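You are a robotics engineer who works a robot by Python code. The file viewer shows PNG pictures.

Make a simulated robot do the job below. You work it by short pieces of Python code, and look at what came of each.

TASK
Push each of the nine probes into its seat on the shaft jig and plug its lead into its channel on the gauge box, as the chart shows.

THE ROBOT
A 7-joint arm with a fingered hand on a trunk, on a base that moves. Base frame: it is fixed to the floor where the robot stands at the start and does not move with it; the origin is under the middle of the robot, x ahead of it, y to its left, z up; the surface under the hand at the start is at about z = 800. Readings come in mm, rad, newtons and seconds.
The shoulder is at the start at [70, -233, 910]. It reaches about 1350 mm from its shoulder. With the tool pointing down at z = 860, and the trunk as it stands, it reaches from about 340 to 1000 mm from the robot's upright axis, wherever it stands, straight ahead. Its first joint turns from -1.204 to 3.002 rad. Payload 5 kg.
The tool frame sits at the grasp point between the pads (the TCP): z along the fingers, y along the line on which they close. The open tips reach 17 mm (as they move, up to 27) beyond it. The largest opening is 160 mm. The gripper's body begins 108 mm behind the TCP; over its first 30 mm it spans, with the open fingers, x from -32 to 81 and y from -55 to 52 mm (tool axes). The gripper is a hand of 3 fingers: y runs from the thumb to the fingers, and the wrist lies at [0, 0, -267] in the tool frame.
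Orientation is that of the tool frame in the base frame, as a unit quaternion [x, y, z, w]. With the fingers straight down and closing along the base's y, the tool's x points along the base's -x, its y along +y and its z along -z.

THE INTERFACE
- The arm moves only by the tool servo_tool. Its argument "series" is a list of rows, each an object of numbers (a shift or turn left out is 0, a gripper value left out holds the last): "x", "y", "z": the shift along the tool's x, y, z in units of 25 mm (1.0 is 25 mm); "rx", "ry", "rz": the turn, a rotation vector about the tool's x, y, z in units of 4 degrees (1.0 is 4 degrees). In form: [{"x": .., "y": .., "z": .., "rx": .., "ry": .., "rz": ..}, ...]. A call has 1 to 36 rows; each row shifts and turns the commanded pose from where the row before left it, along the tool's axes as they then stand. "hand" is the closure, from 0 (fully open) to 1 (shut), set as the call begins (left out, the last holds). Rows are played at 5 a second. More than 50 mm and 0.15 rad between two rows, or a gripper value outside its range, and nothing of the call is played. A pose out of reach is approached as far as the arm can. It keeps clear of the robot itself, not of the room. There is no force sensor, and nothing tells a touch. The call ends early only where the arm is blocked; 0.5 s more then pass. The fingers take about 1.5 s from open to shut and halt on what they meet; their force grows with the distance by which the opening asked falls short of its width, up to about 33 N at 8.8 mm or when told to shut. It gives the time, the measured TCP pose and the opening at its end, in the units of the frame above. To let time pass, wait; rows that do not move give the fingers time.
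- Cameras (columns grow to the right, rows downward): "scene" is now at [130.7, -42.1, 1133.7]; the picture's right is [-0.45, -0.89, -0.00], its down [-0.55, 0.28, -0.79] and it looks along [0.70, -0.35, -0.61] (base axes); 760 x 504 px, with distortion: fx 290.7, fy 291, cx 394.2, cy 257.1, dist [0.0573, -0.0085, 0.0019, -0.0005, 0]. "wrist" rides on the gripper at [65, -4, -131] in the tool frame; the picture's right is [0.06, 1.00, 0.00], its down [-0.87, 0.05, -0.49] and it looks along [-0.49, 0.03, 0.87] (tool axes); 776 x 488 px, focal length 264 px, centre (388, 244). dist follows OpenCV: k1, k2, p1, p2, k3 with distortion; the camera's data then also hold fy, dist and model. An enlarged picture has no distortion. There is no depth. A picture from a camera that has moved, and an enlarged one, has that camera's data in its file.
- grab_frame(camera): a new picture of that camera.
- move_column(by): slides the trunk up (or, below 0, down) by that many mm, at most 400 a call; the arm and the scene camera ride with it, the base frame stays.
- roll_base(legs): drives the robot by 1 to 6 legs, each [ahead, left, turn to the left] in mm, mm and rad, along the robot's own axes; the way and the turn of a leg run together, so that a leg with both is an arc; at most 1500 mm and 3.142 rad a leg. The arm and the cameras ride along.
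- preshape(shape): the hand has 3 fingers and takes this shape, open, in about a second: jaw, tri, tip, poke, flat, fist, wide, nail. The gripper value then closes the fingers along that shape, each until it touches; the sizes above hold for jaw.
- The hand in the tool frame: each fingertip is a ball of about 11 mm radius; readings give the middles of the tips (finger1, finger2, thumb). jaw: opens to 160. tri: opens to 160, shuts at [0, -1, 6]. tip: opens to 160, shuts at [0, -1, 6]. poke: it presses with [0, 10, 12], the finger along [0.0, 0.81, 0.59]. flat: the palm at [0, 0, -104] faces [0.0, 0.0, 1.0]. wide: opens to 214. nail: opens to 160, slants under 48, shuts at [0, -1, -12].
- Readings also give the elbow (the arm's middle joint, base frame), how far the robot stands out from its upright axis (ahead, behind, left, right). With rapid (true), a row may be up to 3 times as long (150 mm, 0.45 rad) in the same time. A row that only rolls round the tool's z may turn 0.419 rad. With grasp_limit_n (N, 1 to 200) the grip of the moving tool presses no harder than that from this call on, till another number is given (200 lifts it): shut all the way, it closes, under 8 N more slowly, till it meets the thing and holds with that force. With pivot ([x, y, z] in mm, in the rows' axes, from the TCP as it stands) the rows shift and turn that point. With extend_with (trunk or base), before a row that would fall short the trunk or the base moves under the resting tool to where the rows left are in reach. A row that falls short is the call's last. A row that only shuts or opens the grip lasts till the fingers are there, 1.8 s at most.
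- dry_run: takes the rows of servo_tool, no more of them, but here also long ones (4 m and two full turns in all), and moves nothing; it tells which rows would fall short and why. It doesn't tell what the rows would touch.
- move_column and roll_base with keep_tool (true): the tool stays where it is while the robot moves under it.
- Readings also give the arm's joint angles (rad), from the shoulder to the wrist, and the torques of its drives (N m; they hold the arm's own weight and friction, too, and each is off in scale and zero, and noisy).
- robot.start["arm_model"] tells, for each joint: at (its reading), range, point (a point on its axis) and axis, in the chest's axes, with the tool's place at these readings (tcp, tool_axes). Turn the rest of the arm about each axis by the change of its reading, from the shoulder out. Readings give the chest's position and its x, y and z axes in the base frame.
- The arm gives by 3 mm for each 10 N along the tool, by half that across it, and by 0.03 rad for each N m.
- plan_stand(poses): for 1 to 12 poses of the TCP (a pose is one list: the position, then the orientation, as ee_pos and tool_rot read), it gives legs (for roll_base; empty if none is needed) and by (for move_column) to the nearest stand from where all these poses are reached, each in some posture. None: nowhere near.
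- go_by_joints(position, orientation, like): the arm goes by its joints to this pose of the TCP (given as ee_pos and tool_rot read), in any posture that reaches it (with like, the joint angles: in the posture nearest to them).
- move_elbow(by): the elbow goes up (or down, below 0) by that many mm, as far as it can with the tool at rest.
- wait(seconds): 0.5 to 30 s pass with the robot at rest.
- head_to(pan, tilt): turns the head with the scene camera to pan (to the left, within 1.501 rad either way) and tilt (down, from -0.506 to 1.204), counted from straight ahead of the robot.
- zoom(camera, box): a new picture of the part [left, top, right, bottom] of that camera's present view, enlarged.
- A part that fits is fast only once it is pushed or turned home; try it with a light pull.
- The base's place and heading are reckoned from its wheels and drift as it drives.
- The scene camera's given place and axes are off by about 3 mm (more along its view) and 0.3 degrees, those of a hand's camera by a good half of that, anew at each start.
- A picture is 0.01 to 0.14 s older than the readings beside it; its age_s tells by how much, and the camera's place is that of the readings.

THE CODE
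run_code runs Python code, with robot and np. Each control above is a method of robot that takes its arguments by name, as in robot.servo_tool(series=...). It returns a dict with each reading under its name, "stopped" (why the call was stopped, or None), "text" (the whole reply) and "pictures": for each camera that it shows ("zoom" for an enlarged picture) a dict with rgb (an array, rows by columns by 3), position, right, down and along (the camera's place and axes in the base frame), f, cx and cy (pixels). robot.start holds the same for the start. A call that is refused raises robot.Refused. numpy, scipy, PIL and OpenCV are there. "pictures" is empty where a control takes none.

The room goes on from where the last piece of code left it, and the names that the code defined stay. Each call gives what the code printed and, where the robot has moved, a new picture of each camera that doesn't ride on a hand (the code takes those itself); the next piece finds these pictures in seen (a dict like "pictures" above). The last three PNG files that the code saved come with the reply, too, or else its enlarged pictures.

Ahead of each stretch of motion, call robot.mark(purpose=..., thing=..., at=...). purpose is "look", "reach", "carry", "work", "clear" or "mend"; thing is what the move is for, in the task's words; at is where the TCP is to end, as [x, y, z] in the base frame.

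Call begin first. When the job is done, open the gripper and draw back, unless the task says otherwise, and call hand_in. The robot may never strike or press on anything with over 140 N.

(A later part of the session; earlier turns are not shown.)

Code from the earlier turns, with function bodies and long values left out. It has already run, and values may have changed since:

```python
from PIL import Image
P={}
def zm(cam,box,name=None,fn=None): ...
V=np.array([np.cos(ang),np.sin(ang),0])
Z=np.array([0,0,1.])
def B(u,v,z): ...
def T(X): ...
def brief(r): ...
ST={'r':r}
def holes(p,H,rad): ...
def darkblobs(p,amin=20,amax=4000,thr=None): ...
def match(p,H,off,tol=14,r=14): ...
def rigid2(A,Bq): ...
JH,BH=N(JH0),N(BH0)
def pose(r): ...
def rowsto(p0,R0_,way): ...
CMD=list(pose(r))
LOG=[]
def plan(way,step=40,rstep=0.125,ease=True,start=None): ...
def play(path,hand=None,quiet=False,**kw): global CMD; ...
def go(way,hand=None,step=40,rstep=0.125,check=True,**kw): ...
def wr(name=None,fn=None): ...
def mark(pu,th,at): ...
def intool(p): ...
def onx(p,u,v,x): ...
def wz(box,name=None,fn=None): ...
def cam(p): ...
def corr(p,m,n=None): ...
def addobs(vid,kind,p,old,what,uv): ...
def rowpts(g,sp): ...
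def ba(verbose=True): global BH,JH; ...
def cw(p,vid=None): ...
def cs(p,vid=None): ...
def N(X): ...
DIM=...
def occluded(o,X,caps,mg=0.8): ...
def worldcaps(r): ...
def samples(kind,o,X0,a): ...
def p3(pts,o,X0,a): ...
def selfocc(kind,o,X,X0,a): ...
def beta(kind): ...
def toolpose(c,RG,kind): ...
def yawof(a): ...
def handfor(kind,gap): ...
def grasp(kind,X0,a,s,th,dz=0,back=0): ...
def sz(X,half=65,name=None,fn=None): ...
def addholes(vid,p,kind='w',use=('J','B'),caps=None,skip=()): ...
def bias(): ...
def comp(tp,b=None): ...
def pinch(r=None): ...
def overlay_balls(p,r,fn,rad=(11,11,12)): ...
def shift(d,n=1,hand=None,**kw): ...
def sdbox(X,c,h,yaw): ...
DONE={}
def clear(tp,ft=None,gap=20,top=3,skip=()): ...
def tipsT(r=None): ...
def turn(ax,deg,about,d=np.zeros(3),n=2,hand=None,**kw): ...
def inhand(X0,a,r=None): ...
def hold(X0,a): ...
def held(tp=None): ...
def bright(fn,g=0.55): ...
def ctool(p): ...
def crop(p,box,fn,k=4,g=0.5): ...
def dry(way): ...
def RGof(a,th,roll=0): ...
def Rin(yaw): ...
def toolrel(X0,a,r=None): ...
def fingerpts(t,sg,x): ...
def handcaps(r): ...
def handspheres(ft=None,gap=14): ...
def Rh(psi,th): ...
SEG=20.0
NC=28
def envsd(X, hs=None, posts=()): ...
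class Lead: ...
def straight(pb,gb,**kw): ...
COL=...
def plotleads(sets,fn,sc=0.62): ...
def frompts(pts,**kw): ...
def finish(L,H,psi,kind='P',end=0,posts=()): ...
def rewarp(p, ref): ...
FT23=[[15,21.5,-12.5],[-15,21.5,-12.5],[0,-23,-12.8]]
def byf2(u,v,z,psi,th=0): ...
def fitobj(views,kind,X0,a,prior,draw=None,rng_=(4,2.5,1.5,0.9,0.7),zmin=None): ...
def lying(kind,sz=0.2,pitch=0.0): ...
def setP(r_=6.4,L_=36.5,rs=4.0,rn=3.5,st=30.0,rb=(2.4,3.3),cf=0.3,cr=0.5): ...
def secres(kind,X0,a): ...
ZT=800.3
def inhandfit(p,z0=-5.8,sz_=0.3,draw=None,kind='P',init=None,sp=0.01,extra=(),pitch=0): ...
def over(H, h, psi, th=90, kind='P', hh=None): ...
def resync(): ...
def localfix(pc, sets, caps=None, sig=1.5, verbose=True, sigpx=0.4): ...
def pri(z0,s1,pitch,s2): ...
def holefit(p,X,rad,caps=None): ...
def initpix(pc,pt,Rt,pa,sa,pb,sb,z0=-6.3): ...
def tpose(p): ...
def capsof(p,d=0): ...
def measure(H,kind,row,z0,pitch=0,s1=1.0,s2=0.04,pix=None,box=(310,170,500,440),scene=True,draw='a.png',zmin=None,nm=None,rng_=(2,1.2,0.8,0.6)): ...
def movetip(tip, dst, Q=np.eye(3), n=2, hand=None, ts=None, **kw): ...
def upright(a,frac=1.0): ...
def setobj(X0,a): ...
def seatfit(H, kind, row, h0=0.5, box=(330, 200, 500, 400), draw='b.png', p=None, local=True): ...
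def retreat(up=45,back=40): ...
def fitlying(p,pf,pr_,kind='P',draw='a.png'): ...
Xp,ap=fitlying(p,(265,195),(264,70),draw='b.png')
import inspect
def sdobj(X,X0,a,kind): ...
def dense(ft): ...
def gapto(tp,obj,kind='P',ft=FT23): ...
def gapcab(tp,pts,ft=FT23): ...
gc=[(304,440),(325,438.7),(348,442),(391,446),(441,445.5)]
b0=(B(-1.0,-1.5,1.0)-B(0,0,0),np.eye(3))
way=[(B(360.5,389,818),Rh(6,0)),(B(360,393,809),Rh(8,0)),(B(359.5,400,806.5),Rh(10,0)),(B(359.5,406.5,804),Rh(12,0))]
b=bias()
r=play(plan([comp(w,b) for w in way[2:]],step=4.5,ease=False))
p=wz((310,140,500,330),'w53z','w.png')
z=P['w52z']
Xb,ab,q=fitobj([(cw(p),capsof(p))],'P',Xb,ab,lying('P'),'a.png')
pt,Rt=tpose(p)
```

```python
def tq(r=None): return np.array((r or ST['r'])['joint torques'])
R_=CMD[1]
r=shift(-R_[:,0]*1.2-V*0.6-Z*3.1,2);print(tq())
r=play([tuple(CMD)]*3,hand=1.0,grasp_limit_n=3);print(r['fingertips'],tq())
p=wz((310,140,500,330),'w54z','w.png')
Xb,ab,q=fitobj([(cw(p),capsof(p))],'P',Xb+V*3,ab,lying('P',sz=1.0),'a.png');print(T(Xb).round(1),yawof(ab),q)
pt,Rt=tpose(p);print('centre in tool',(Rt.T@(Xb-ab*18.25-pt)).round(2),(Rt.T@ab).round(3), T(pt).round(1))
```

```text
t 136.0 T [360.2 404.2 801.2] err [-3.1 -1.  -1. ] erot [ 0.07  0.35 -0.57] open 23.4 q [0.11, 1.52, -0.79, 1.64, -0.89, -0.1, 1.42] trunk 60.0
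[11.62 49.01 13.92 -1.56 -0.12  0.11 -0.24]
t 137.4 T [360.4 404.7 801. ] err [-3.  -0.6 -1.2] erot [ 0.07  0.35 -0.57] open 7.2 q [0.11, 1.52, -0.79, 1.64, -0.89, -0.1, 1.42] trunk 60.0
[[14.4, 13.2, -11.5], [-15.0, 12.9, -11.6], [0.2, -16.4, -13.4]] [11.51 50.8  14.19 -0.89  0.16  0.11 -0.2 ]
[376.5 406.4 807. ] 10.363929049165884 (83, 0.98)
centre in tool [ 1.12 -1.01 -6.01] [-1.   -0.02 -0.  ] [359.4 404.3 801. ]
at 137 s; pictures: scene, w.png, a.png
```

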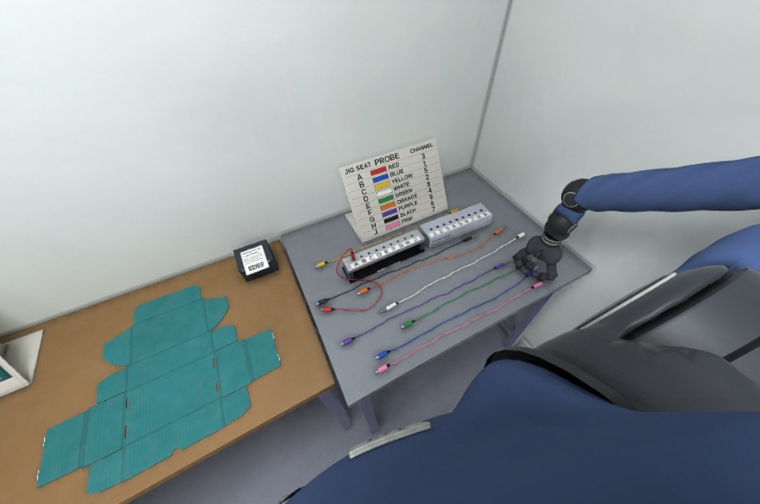

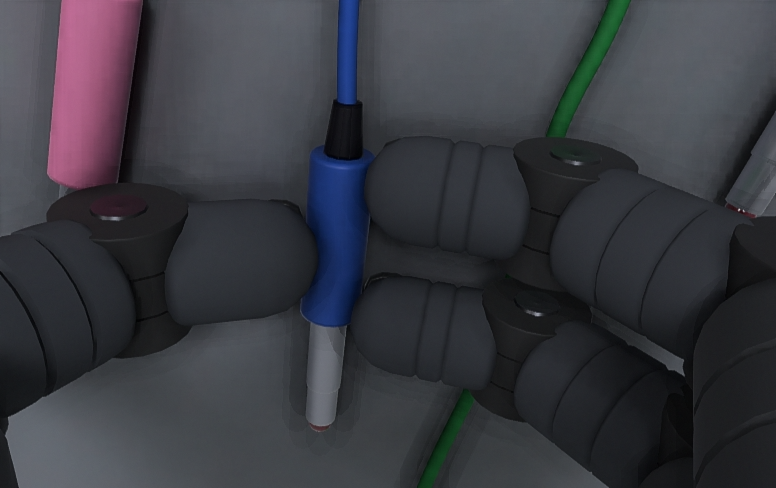

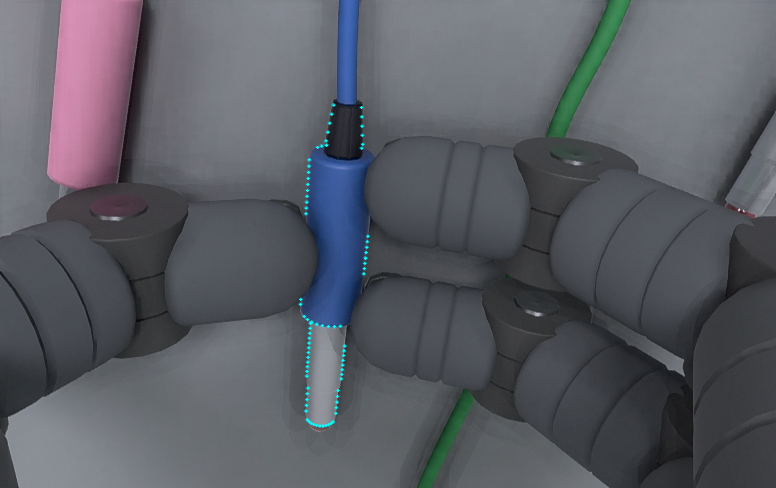

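```python
r=shift(-Z*2.0,1);print(r['fingertips'],tq())
p=wz((310,140,500,330),'w55z')
Xb,ab,q=fitobj([(cw(p),capsof(p))],'P',Xb,ab,lying('P',sz=0.3),None);pt,Rt=tpose(p);print('centre in tool',(Rt.T@(Xb-ab*18.25-pt)).round(2),(Rt.T@ab).round(3), T(pt).round(1),q)
ST['h']=(Rt.T@(Xb-pt),Rt.T@ab);z0=(Rt.T@(Xb-ab*18.25-pt))[2]
mark('carry','blue probe to seat B',JH[1]+Z*18)
r=shift(Z*32,4);print(r['fingertips'],tq())
p=wz((310,140,500,330),'w56z','w.png')
pt,Rt=tpose(p)
def infit(p,kind='P',z0=-6.3,s1=0.5,s2=0.02,draw='a.png',pitch=0):
    pt,Rt=tpose(p);L=DIM[kind]['L'];pr=lambda X,a:np.array([((X-a*L/2-pt)@Rt[:,2]-z0)/s1,((Rt.T@a)[2]-pitch)/s2])
    X0,a,q=fitobj([(cw(p),capsof(p))],kind,*held((pt,Rt)),pr,draw);ST['h']=(Rt.T@(X0-pt),Rt.T@a)
    print('centre in tool',(Rt.T@(X0-a*L/2-pt)).round(2),(Rt.T@a).round(3),q,secres(kind,X0,a));return X0,a
infit(p,z0=z0)
```

```text
t 137.8 T [360.2 405.1 800.6] err [-3.1 -0.2  0.4] erot [ 0.11  0.19 -0.57] open 7.0 q [0.11, 1.52, -0.79, 1.64, -0.89, -0.1, 1.42] trunk 60.0
[[14.4, 13.2, -11.5], [-15.0, 12.9, -11.6], [0.0, -16.5, -13.1]] [11.43 47.71 13.43 -1.13  0.24  0.2  -0.31]
centre in tool [ 1.11 -0.9  -6.13] [-1.   -0.02 -0.  ] [359.2 404.7 800.6] (83, 0.99)
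t 139.0 T [360.7 405.2 830.7] err [-2.6 -0.1 -1.5] erot [ 0.11  0.19 -0.57] open 6.5 q [0.11, 1.56, -0.78, 1.68, -0.9, -0.08, 1.44] trunk 60.0
[[15.1, 12.8, -11.1], [-15.0, 12.9, -11.6], [0.0, -16.5, -13.1]] [12.66 50.6  14.11 -1.79 -0.02  0.27 -0.27]
centre in tool [ 1.35 -0.82 -6.12] [-1.   -0.02 -0.  ] (81, 0.98) {'ring0': 0.03, 'ring2': 0.02, 'sec0': -0.14, 'sec1': 0.02, 'sec2': 0.07, 'sec3': 0.09}
at 139 s; pictures: scene, w.png, a.png
```

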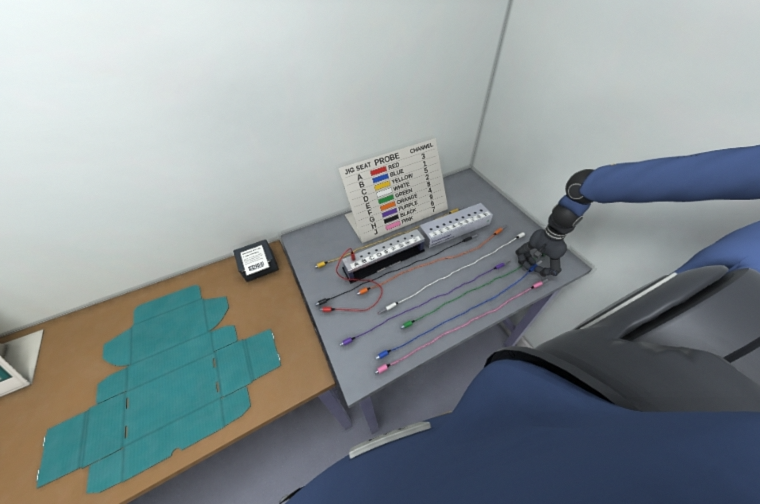

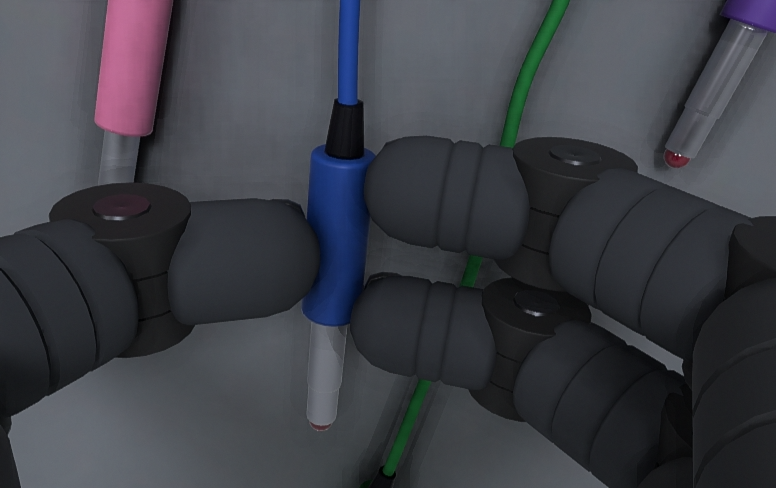

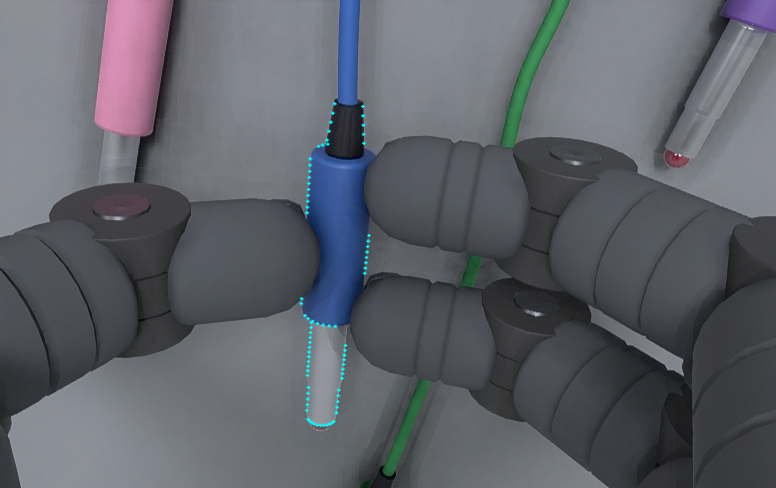

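```python
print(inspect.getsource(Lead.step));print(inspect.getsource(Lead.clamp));print(NC,SEG,DONE,COL.keys())
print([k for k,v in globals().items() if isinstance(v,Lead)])
import time
X0_,a_=held();pb=T(X0_-a_*46.5)
L0=straight(pb,(-231,392,807));L0.carry(0,'P',ST['h'],tuple(CMD),[tuple(CMD)],settle=20)
posts=[T(JH[0])]
def W(u,v,z,psi,th): return (B(u,v,z),Rh(psi,th))
fin=[over(JH[1],45,-48),over(JH[1],10,-48)]
var={'a':[W(250,420,930,5,5),W(0,480,1000,-15,20),W(-170,600,1010,-35,55)]+fin,
     'b':[W(250,420,930,5,5),W(0,480,1050,-15,10),W(-200,560,1080,-25,25),W(-230,670,1020,-40,65)]+fin,
     'c':[W(280,460,930,5,5),W(50,580,980,-15,20),W(-140,560,960,-35,55),W(-190,630,975,-45,80)]+fin,
     'd':[W(250,400,950,5,5),W(-50,420,1100,-15,10),W(-260,520,1120,-25,20),W(-260,640,1030,-40,60)]+fin}
sets=[];t0=time.time()
for k,way in var.items():
    L=L0.copy();L.carry(0,'P',ST['h'],tuple(CMD),plan(way),posts);L.carry(0,'P',ST['h'],way[-1],plan([over(JH[1],-32.7,-48)],step=15,start=way[-1]),posts);L.rest(40,posts);var[k]=(way,L)
    sets.append([(L.X,'blue'),(np.array([[-100,530,807],[-127,529,807],[-145,528,807],[-160,528,807]]),(150,150,150)),(np.array([[-90,443,807],[-100,443,807],[-118,443,807],[-135,443,807]]),'green')])
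print(time.time()-t0);plotleads(sets,'a.png')
```

```text
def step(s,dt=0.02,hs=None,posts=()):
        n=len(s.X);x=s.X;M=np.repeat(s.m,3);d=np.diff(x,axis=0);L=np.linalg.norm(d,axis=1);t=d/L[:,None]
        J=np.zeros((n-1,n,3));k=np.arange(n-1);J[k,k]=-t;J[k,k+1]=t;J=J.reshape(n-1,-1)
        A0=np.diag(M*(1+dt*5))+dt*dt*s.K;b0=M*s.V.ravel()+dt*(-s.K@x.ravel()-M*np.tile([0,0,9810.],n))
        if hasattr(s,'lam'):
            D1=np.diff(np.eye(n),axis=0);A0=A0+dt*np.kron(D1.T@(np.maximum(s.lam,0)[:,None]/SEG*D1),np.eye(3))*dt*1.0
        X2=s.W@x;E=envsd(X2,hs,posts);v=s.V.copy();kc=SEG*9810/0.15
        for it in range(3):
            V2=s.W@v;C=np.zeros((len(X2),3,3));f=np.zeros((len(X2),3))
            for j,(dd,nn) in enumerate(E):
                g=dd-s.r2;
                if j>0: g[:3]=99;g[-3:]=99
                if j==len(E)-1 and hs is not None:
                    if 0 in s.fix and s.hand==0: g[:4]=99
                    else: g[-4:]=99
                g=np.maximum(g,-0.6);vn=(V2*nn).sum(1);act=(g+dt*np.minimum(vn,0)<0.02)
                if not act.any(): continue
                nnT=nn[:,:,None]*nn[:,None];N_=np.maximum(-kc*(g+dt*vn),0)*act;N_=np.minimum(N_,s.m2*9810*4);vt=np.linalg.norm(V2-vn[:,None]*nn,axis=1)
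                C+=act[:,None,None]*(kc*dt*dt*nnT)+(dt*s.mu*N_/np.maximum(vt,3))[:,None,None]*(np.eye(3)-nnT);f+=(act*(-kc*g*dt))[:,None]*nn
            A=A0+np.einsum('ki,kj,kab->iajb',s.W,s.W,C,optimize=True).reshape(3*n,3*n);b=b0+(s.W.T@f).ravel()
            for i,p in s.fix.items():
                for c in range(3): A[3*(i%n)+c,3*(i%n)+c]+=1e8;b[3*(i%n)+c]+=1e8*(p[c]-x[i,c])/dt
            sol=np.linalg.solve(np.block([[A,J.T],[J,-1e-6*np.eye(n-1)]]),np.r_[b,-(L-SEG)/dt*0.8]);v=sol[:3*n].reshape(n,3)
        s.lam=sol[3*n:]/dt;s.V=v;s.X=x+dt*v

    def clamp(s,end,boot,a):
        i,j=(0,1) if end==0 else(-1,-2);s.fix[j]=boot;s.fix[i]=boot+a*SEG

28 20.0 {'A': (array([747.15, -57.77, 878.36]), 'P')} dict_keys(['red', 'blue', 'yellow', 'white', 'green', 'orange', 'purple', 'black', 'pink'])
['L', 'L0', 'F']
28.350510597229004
at 139 s; pictures: a.png
```

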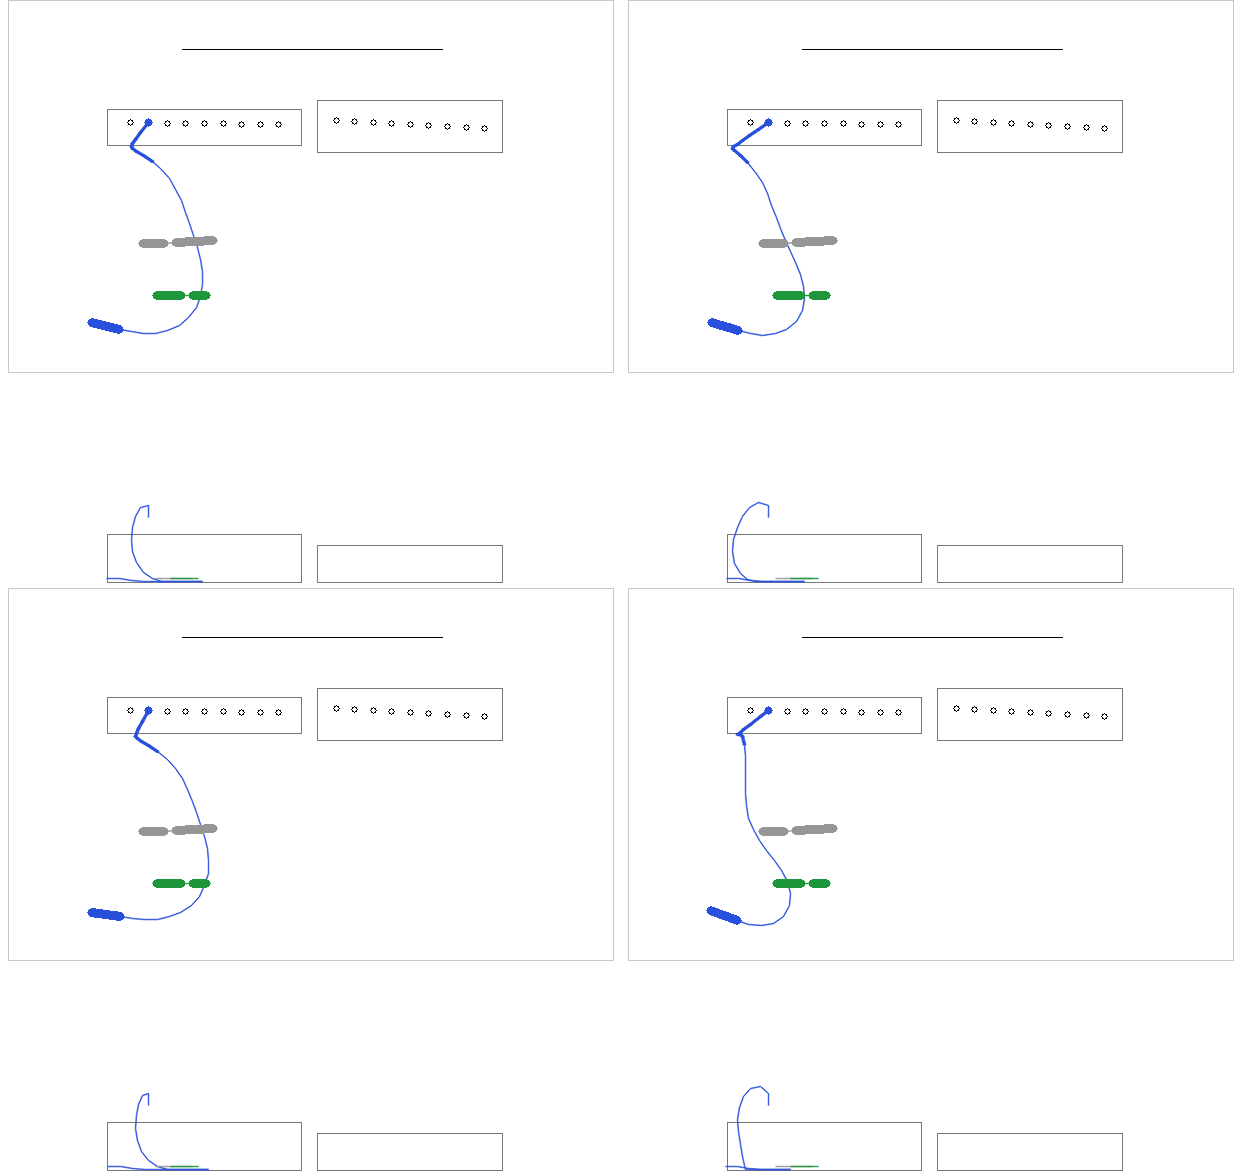

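```python
ftg=ST['r']['fingertips']
for psi in(-38,-42,-46,-50,-55):
    for h in(10,-18,-20):
        print(psi,h,clear(over(JH[1],h,psi),ftg))
way=[W(270,440,930,5,5),W(30,530,990,-15,20),W(-150,575,985,-35,55),W(-185,650,975,-44,80),over(JH[1],42,-46),over(JH[1],10,-46)]
print(T(way[-2][0]),T(way[-1][0]))
path=plan(way);print(len(path));print(min(clear(tp,ftg)[0] for tp in path))
print(robot.dry_run(series=rowsto(CMD[0],CMD[1],path[:36]))['text'])
L=L0.copy();L.carry(0,'P',ST['h'],tuple(CMD),path,posts);L.rest(40,posts)
plotleads([[(L.X,'blue'),(np.array([[-100,530,807],[-127,529,807],[-145,528,807],[-160,528,807]]),(150,150,150))]],'a.png')
```

```text
-38 10 [(17.6, 'A', 'thtip'), (28.1, 'jig', 'palm'), (81.4, 'table', 'pack')]
-38 -18 [(1.7, 'jig', 'palm'), (12.6, 'A', 'thtip'), (53.4, 'table', 'pack')]
-38 -20 [(-0.1, 'jig', 'palm'), (12.6, 'A', 'thtip'), (51.4, 'table', 'pack')]
-42 10 [(16.5, 'A', 'thtip'), (30.4, 'jig', 'palm'), (81.4, 'table', 'pack')]
-42 -18 [(2.6, 'jig', 'f2k2'), (11.5, 'A', 'thtip'), (53.4, 'table', 'pack')]
-42 -20 [(0.6, 'jig', 'f2k2'), (11.5, 'A', 'thtip'), (51.4, 'table', 'pack')]
-46 10 [(15.5, 'A', 'thtip'), (30.6, 'jig', 'f2k2'), (81.4, 'table', 'pack')]
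-46 -18 [(2.6, 'jig', 'f2k2'), (10.3, 'A', 'thtip'), (53.4, 'table', 'pack')]
-46 -20 [(0.6, 'jig', 'f2k2'), (10.3, 'A', 'thtip'), (51.4, 'table', 'pack')]
-50 10 [(14.4, 'A', 'thtip'), (30.6, 'jig', 'f2k2'), (81.4, 'table', 'pack')]
-50 -18 [(2.6, 'jig', 'f2k2'), (9.2, 'A', 'thtip'), (53.4, 'table', 'pack')]
-50 -20 [(0.6, 'jig', 'f2k2'), (9.2, 'A', 'thtip'), (51.4, 'table', 'pack')]
-55 10 [(13.1, 'A', 'thtip'), (30.6, 'jig', 'f2k2'), (81.4, 'table', 'pack')]
-55 -18 [(2.6, 'jig', 'f2k2'), (7.7, 'A', 'thtip'), (53.4, 'table', 'pack')]
-55 -20 [(0.6, 'jig', 'f2k2'), (7.7, 'A', 'thtip'), (51.4, 'table', 'pack')]
[-173.82  726.95  969.97] [-173.82  726.95  937.97]
25
(15.5, 'A', 'thtip')
every row is in reach
fingertips at the last pose, as now bent (base frame): [[740.0, -99.0, 954.0], [740.0, -101.0, 924.0], [727.0, -74.0, 938.0]]
at 139 s; pictures: scene, a.png
```

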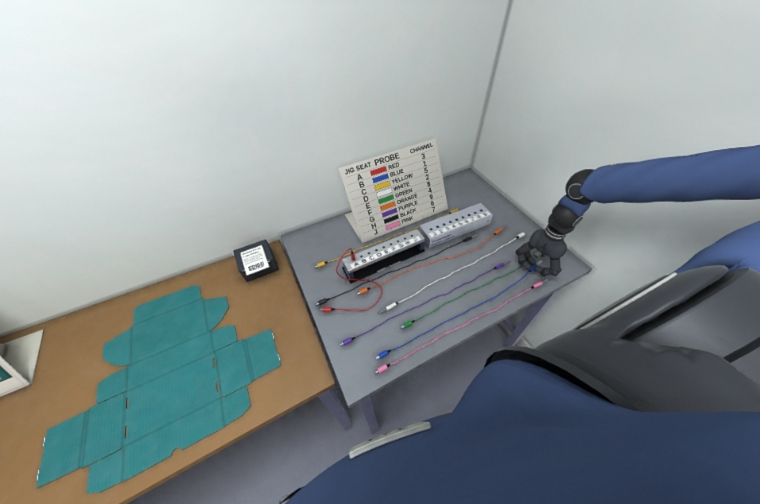

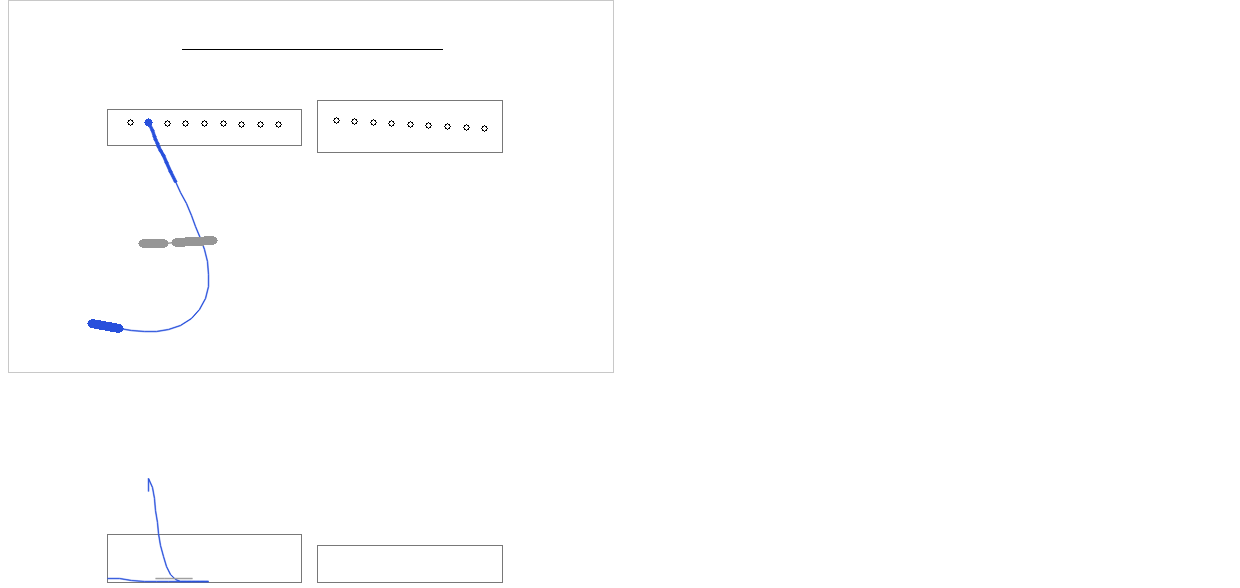

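```python
def simcarry(pb,gb,way,H,posts,psi,end=0,kind='P',Lg=48,mu=0.6,L=None,deep=-30):
    if L is None:
        L=straight(pb,gb,Lg=Lg,mu=mu);L.carry(end,kind,ST['h'],tuple(CMD),[tuple(CMD)],settle=12)
    else: L=L.copy()
    L.carry(end,kind,ST['h'],tuple(CMD),plan(way),posts,sub=6);X1=L.X.copy()
    L.carry(end,kind,ST['h'],way[-1],plan([over(H,deep,psi,kind=kind)],step=20,start=way[-1]),posts,sub=6);L.rest(20,posts);return L,X1
wp=(np.array([[-100,530,807],[-127,529,807],[-145,528,807],[-160,528,807]]),(150,150,150))
fin=[over(JH[1],42,-43),over(JH[1],10,-43)]
var={'a':[W(270,440,930,5,5),W(30,540,970,-15,15),W(-150,600,965,-30,35),W(-225,670,975,-40,65)]+fin,
     'b':[W(270,440,930,5,5),W(30,540,970,-15,15),W(-170,620,975,-30,25),W(-235,700,985,-40,60)]+fin}
sets=[]
for k,way in var.items():
    for Lg in(44,54):
        L,X1=simcarry(pb,(-231,392,807),way,JH[1],posts,-43,Lg=Lg);sets.append([(X1,(150,200,255)),(L.X,'blue'),wp])
    print(min(clear(tp,ftg)[0] for tp in plan(way)))
plotleads(sets,'a.png')
```

```text
(16.3, 'A', 'thtip')
(16.3, 'A', 'thtip')
at 139 s; pictures: a.png
```

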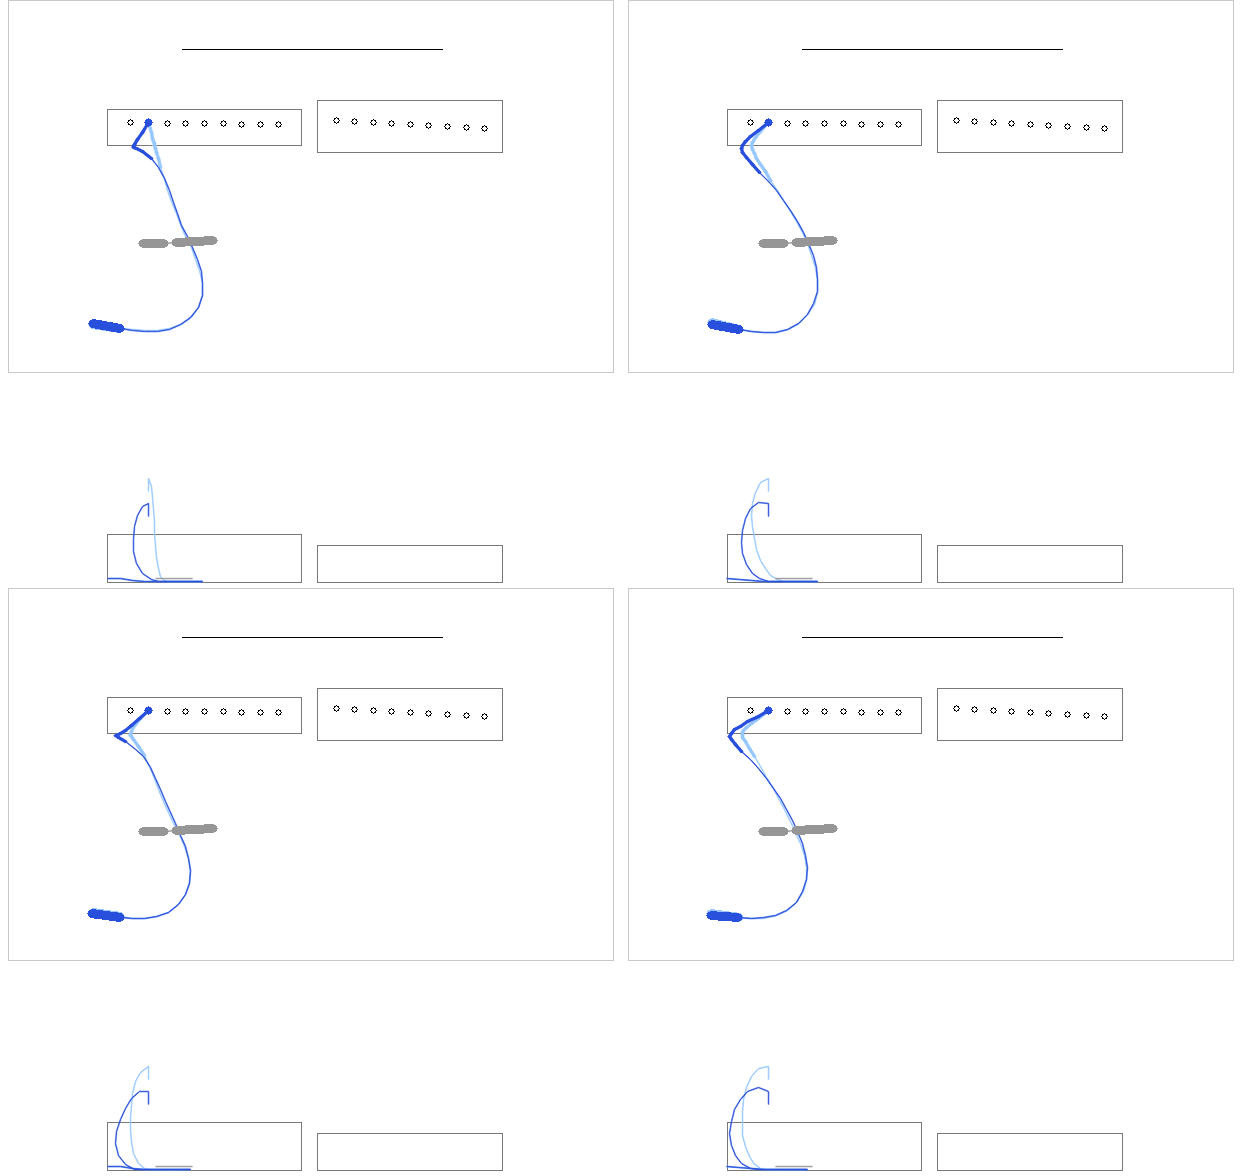

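```python
way=[W(270,440,930,5,5),W(30,540,970,-15,15),W(-160,610,972,-30,28),W(-230,685,982,-40,62),over(JH[1],42,-43),over(JH[1],10,-43)]
r=go(way)
X1,a1=measure(JH[1],'P',JH[1:6],-6.1,nm='w57')
Image.fromarray(robot.grab_frame(camera='wrist')['pictures']['wrist']['rgb']).save('w.png')
```

```text
t 144.8 T [-173.8  729.5  939.4] err [0.3 2.8 1.4] erot [ 0.24  0.52 -0.2 ] open 0.0 q [0.0, 0.77, -0.41, 1.69, -0.23, 0.42, 2.17] trunk 60.0
holes 2 cam shift [-0.23 -0.6   0.34] res px 0.09 rad [4.64 4.46]
holes 1 cam shift [-0.15 -0.06 -0.09] res px 0.02 rad [4.28]
Traceback (most recent call last):
  File "code80", line 21, in measure
    X1,a1,q=fitobj(vs,kind,X0,a,pr,draw,rng_=rng_,zmin=H[2]+0.5);X0,a=X1,a1
            ~~~~~~^^^^^^^^^^^^^^^^^^^^^^^^^^^^^^^^^^^^^^^^^^^^^^
  File "code70", line 29, in fitobj
    s=least_squares(f,np.zeros(5));e=raw(s.x);X0,a=un(s.x)
  File "code70", line 28, in f
    e=raw(x);return np.r_[np.sign(e)*fs*np.sqrt(np.log1p((e/fs)**2))*0.4,np.atleast_1d(prior(*un(x)))]
  File "code70", line 26, in raw
    Xn,an=un(x);return np.concatenate([((proj(p,p3(pts,o,Xn,an)[0])-tgt)*n2).sum(1)/sc/0.25*wt_ for p,o,pts,n2,tgt,sc,wt_ in M if len(pts)])
                       ~~~~~~~~~~~~~~^^^^^^^^^^^^^^^^^^^^^^^^^^^^^^^^^^^^^^^^^^^^^^^^^^^^^^^^^^^^^^^^^^^^^^^^^^^^^^^^^^^^^^^^^^^^^^^^^^^^^^^
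ValueError: need at least one array to concatenate
at 145 s; pictures: scene, 310_zoom.png, 311_zoom.png
```

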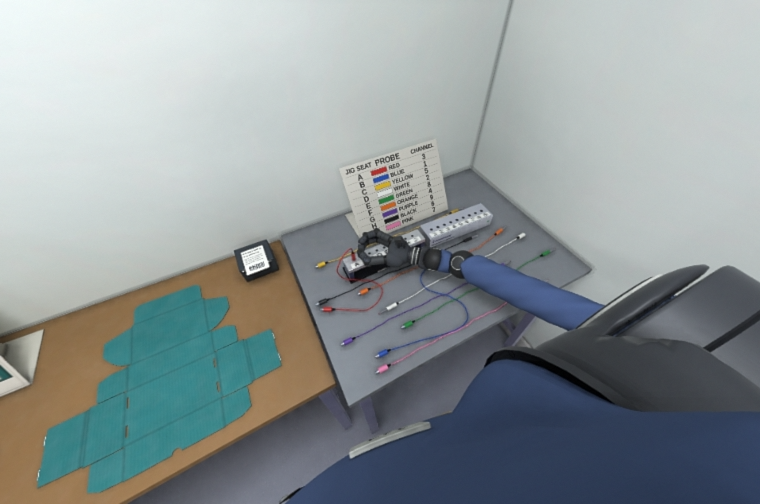

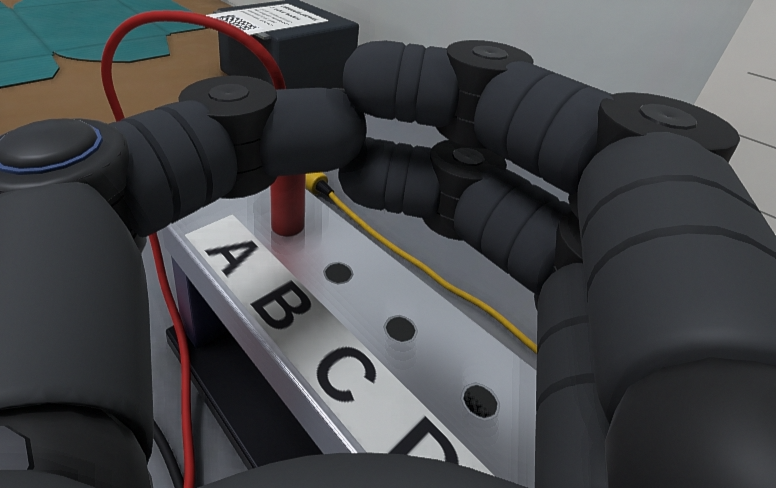

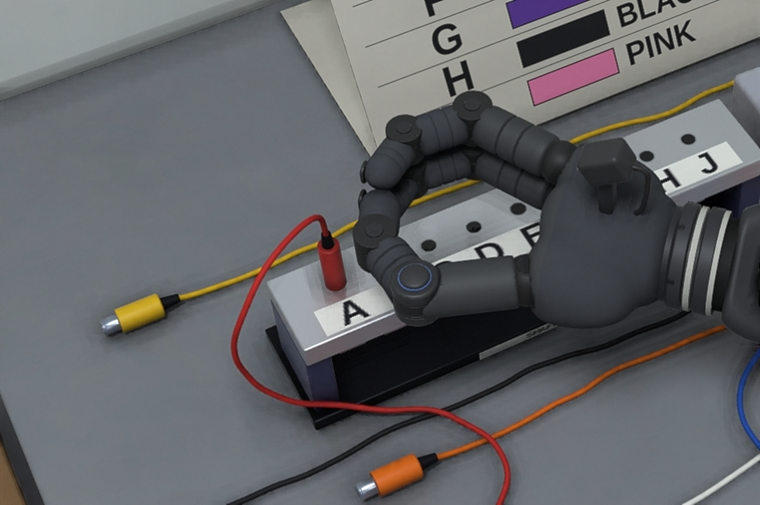

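```python
p=zm('scene',[370,215,520,365],'s58','s.png')
for i,(c0,c1,r_) in enumerate(LOG[-8:]): print(r_['clock'],r_['opening'],r_['fingertips'])
print(r['text'])
```

```text
132.2 22.2 [[14.4, 22.4, -12.4], [-15.2, 22.6, -12.6], [-0.7, -23.2, -12.5]]
133.7 22.0 [[14.4, 22.4, -12.4], [-15.2, 22.6, -12.6], [-0.7, -23.2, -12.5]]
135.3 23.5 [[14.4, 22.4, -12.4], [-15.2, 22.6, -12.6], [-0.4, -22.6, -13.5]]
136.0 23.4 [[14.4, 22.4, -12.4], [-15.2, 22.6, -12.6], [-0.4, -22.6, -13.5]]
137.4 7.2 [[14.4, 13.2, -11.5], [-15.0, 12.9, -11.6], [0.2, -16.4, -13.4]]
137.8 7.0 [[14.4, 13.2, -11.5], [-15.0, 12.9, -11.6], [0.0, -16.5, -13.1]]
139.0 6.5 [[15.1, 12.8, -11.1], [-15.0, 12.9, -11.6], [0.0, -16.5, -13.1]]
144.8 0.0 [[14.7, 5.8, -11.8], [-15.2, 6.4, -11.1], [0.1, -9.2, -14.3]]
clock: 144.8
ee_pos: [745.1, -84.9, 939.4]
tool_rot: [0.683, 0.171, 0.693, -0.158]
opening: 0.0
shape: nail
fingertips: [[14.7, 5.8, -11.8], [-15.2, 6.4, -11.1], [0.1, -9.2, -14.3]]
joint angles: [0.005, 0.771, -0.408, 1.689, -0.234, 0.424, 2.166]
joint torques: [16.16, 28.12, 13.74, 13.75, 2.33, 1.64, -0.25]
elbow: [5.8, -206.0, 1078.3]
joints allow a turn about the tool's z of: [1.222, -5.585]
trunk travel left (down, up): [-880.0, 60.0]
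robot x, y, heading: [120.8, 409.5, -0.354]
stands out: [783.0, 280.0, 280.0, 718.0]
chest position: [121.6, 400.2, 1490.9]
chest axes: [[0.938, -0.3467, -0.0025], [0.3467, 0.938, 0.0049], [0.0006, -0.0055, 1.0]]
head pan, tilt: [-0.499, 0.902]
at 145 s; pictures: s.png
```

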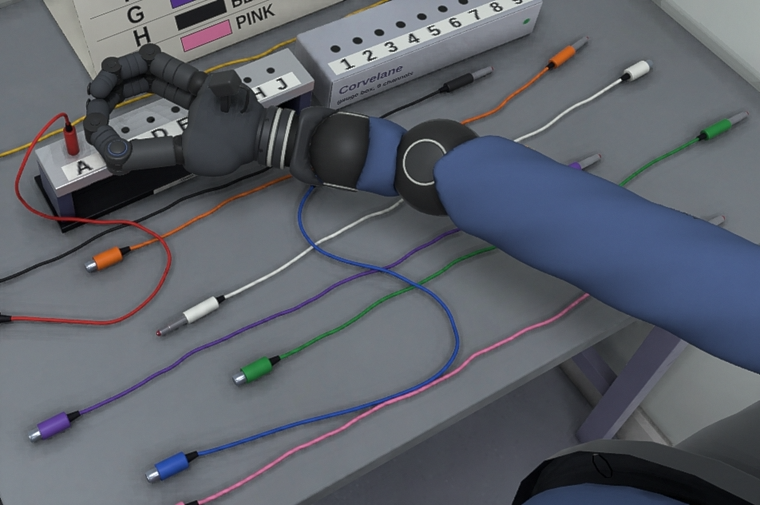

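```python
for i,(c0,c1,r_) in enumerate(LOG):
    if r_['shape']=='nail': print(i,r_['clock'],T(pose(r_)[0]).round(1),r_['opening'],r_['fingertips'])
pt,Rt=pose(ST['r']);p=sz(pt-Rt[:,2]*20,22,'tipz');im=np.clip((p['rgb']/255.)**0.55*280,0,255).astype(np.uint8);Image.fromarray(im).save('a.png')
p=wz((350,190,450,280));im=np.clip((p['rgb']/255.)**0.55*300,0,255).astype(np.uint8);Image.fromarray(im).save('b.png')
```

```text
15 49.7 [268.8 582.2 853.8] 60.8 [[14.7, 32.7, -9.7], [-15.0, 33.2, -9.7], [-0.3, -49.0, 3.9]]
16 52.3 [259.2 576.7 904.5] 79.7 [[14.9, 51.1, 6.3], [-14.5, 49.3, 6.3], [-0.4, -51.9, 4.7]]
31 79.6 [267.6 572.3 847.9] 27.6 [[15.0, 21.1, -12.6], [-14.8, 21.1, -12.6], [0.7, -28.1, -13.0]]
32 81.1 [266.  577.6 807.9] 22.8 [[15.0, 21.1, -12.6], [-14.8, 21.1, -12.6], [0.2, -22.4, -13.4]]
33 81.7 [268.1 577.7 801.2] 22.8 [[15.0, 21.1, -12.6], [-14.8, 21.1, -12.6], [0.2, -22.4, -13.4]]
34 82.4 [268.5 577.9 800.8] 22.8 [[15.0, 21.1, -12.6], [-14.8, 21.1, -12.6], [0.2, -22.4, -13.4]]
35 82.8 [267.8 577.3 800.3] 23.3 [[15.0, 21.1, -12.6], [-14.8, 21.1, -12.6], [0.2, -22.4, -13.4]]
36 83.3 [267.4 577.4 799.8] 23.4 [[15.0, 21.1, -12.6], [-14.8, 21.1, -12.6], [0.2, -22.4, -13.4]]
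37 84.9 [266.6 578.5 801.1] 7.1 [[14.2, 13.6, -12.4], [-15.3, 14.6, -11.1], [0.5, -16.2, -13.0]]
38 86.0 [268.  576.9 821.8] 6.4 [[15.2, 12.7, -11.8], [-15.2, 13.3, -11.5], [0.5, -16.2, -13.0]]
39 87.3 [243.5 576.9 878.2] 6.4 [[15.2, 12.7, -11.8], [-15.2, 13.3, -11.5], [0.5, -16.2, -13.0]]
40 91.5 [-204.4  724.7  956.2] 5.9 [[15.2, 12.7, -11.8], [-15.2, 13.3, -11.5], [0.4, -15.2, -12.6]]
41 97.7 [-204.7  723.3  955.1] 0.1 [[15.2, 7.2, -13.2], [-14.7, 5.6, -12.6], [0.3, -7.6, -14.6]]
42 101.8 [-269.2  747.1  848.8] 22.5 [[14.9, 22.5, -12.5], [-16.2, 21.6, -11.9], [-0.3, -23.7, -12.9]]
43 105.0 [-320.8  727.6  806.1] 22.5 [[14.9, 22.5, -12.5], [-16.2, 21.6, -11.9], [-0.3, -23.7, -12.9]]
44 106.5 [-300.6  726.   805.8] 25.9 [[15.2, 23.4, -11.9], [-15.1, 23.7, -11.8], [0.2, -24.6, -12.4]]
45 107.5 [-301.8  722.6  802.3] 25.9 [[15.2, 23.4, -11.9], [-15.1, 23.7, -11.8], [0.2, -24.6, -12.4]]
46 108.7 [-298.8  720.4  798.5] 25.9 [[15.2, 23.4, -11.9], [-15.1, 23.7, -11.8], [0.2, -24.6, -12.4]]
47 110.0 [-297.   720.3  799.5] 9.8 [[14.7, 16.7, -12.6], [-14.7, 8.2, -11.7], [0.1, -21.3, -12.7]]
48 111.1 [-297.4  721.3  822.4] 9.2 [[15.2, 15.8, -11.5], [-15.0, 9.3, -12.6], [0.6, -18.8, -13.2]]
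49 114.9 [-204.3  733.7  938.5] 9.1 [[15.2, 15.8, -11.5], [-15.0, 9.3, -12.6], [0.6, -18.8, -13.2]]
50 115.7 [-204.5  734.9  929.6] 9.1 [[15.2, 15.8, -11.5], [-15.0, 9.3, -12.6], [0.6, -18.8, -13.2]]
51 117.4 [-205.1  731.2  908.3] 9.1 [[15.2, 15.8, -11.5], [-15.0, 9.3, -12.6], [0.0, -18.7, -13.6]]
52 118.7 [-205.8  732.5  905.3] 8.5 [[15.2, 15.8, -11.5], [-14.9, 9.8, -11.0], [0.0, -18.7, -13.6]]
53 120.2 [-205.1  731.1  902.4] 5.5 [[15.3, 15.6, -12.0], [-14.9, 7.5, -12.7], [0.2, -17.1, -13.4]]
54 121.7 [-206.7  734.1  921.5] 20.1 [[15.2, 20.1, -12.5], [-14.6, 20.7, -11.7], [-0.1, -22.4, -12.9]]
55 122.4 [-207.   734.1  921.3] 12.2 [[15.1, 14.9, -10.5], [-15.2, 15.5, -11.5], [-0.4, -19.6, -12.9]]
56 124.0 [-207.4  733.1  906.4] 6.6 [[13.9, 14.3, -11.4], [-14.6, 10.8, -11.6], [0.3, -16.4, -13.7]]
57 125.3 [-207.6  733.9  902.1] 5.7 [[15.5, 13.3, -11.8], [-15.0, 10.7, -12.5], [0.1, -15.5, -14.1]]
58 126.6 [-207.7  732.4  904.9] 5.2 [[15.1, 13.0, -11.1], [-15.4, 10.9, -11.0], [0.8, -18.4, -13.0]]
59 128.1 [-182.   700.9  927.3] 22.2 [[14.4, 22.4, -12.4], [-15.2, 22.6, -12.6], [-0.7, -23.2, -12.5]]
60 132.2 [355.6 386.1 849.3] 22.2 [[14.4, 22.4, -12.4], [-15.2, 22.6, -12.6], [-0.7, -23.2, -12.5]]
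61 133.7 [358.3 395.4 806.7] 22.0 [[14.4, 22.4, -12.4], [-15.2, 22.6, -12.6], [-0.7, -23.2, -12.5]]
62 135.3 [359.2 405.6 803.7] 23.5 [[14.4, 22.4, -12.4], [-15.2, 22.6, -12.6], [-0.4, -22.6, -13.5]]
63 136.0 [360.2 404.2 801.2] 23.4 [[14.4, 22.4, -12.4], [-15.2, 22.6, -12.6], [-0.4, -22.6, -13.5]]
64 137.4 [360.4 404.7 801. ] 7.2 [[14.4, 13.2, -11.5], [-15.0, 12.9, -11.6], [0.2, -16.4, -13.4]]
65 137.8 [360.2 405.1 800.6] 7.0 [[14.4, 13.2, -11.5], [-15.0, 12.9, -11.6], [0.0, -16.5, -13.1]]
66 139.0 [360.7 405.2 830.7] 6.5 [[15.1, 12.8, -11.1], [-15.0, 12.9, -11.6], [0.0, -16.5, -13.1]]
67 144.8 [-173.8  729.5  939.4] 0.0 [[14.7, 5.8, -11.8], [-15.2, 6.4, -11.1], [0.1, -9.2, -14.3]]
at 145 s; pictures: a.png, b.png
```

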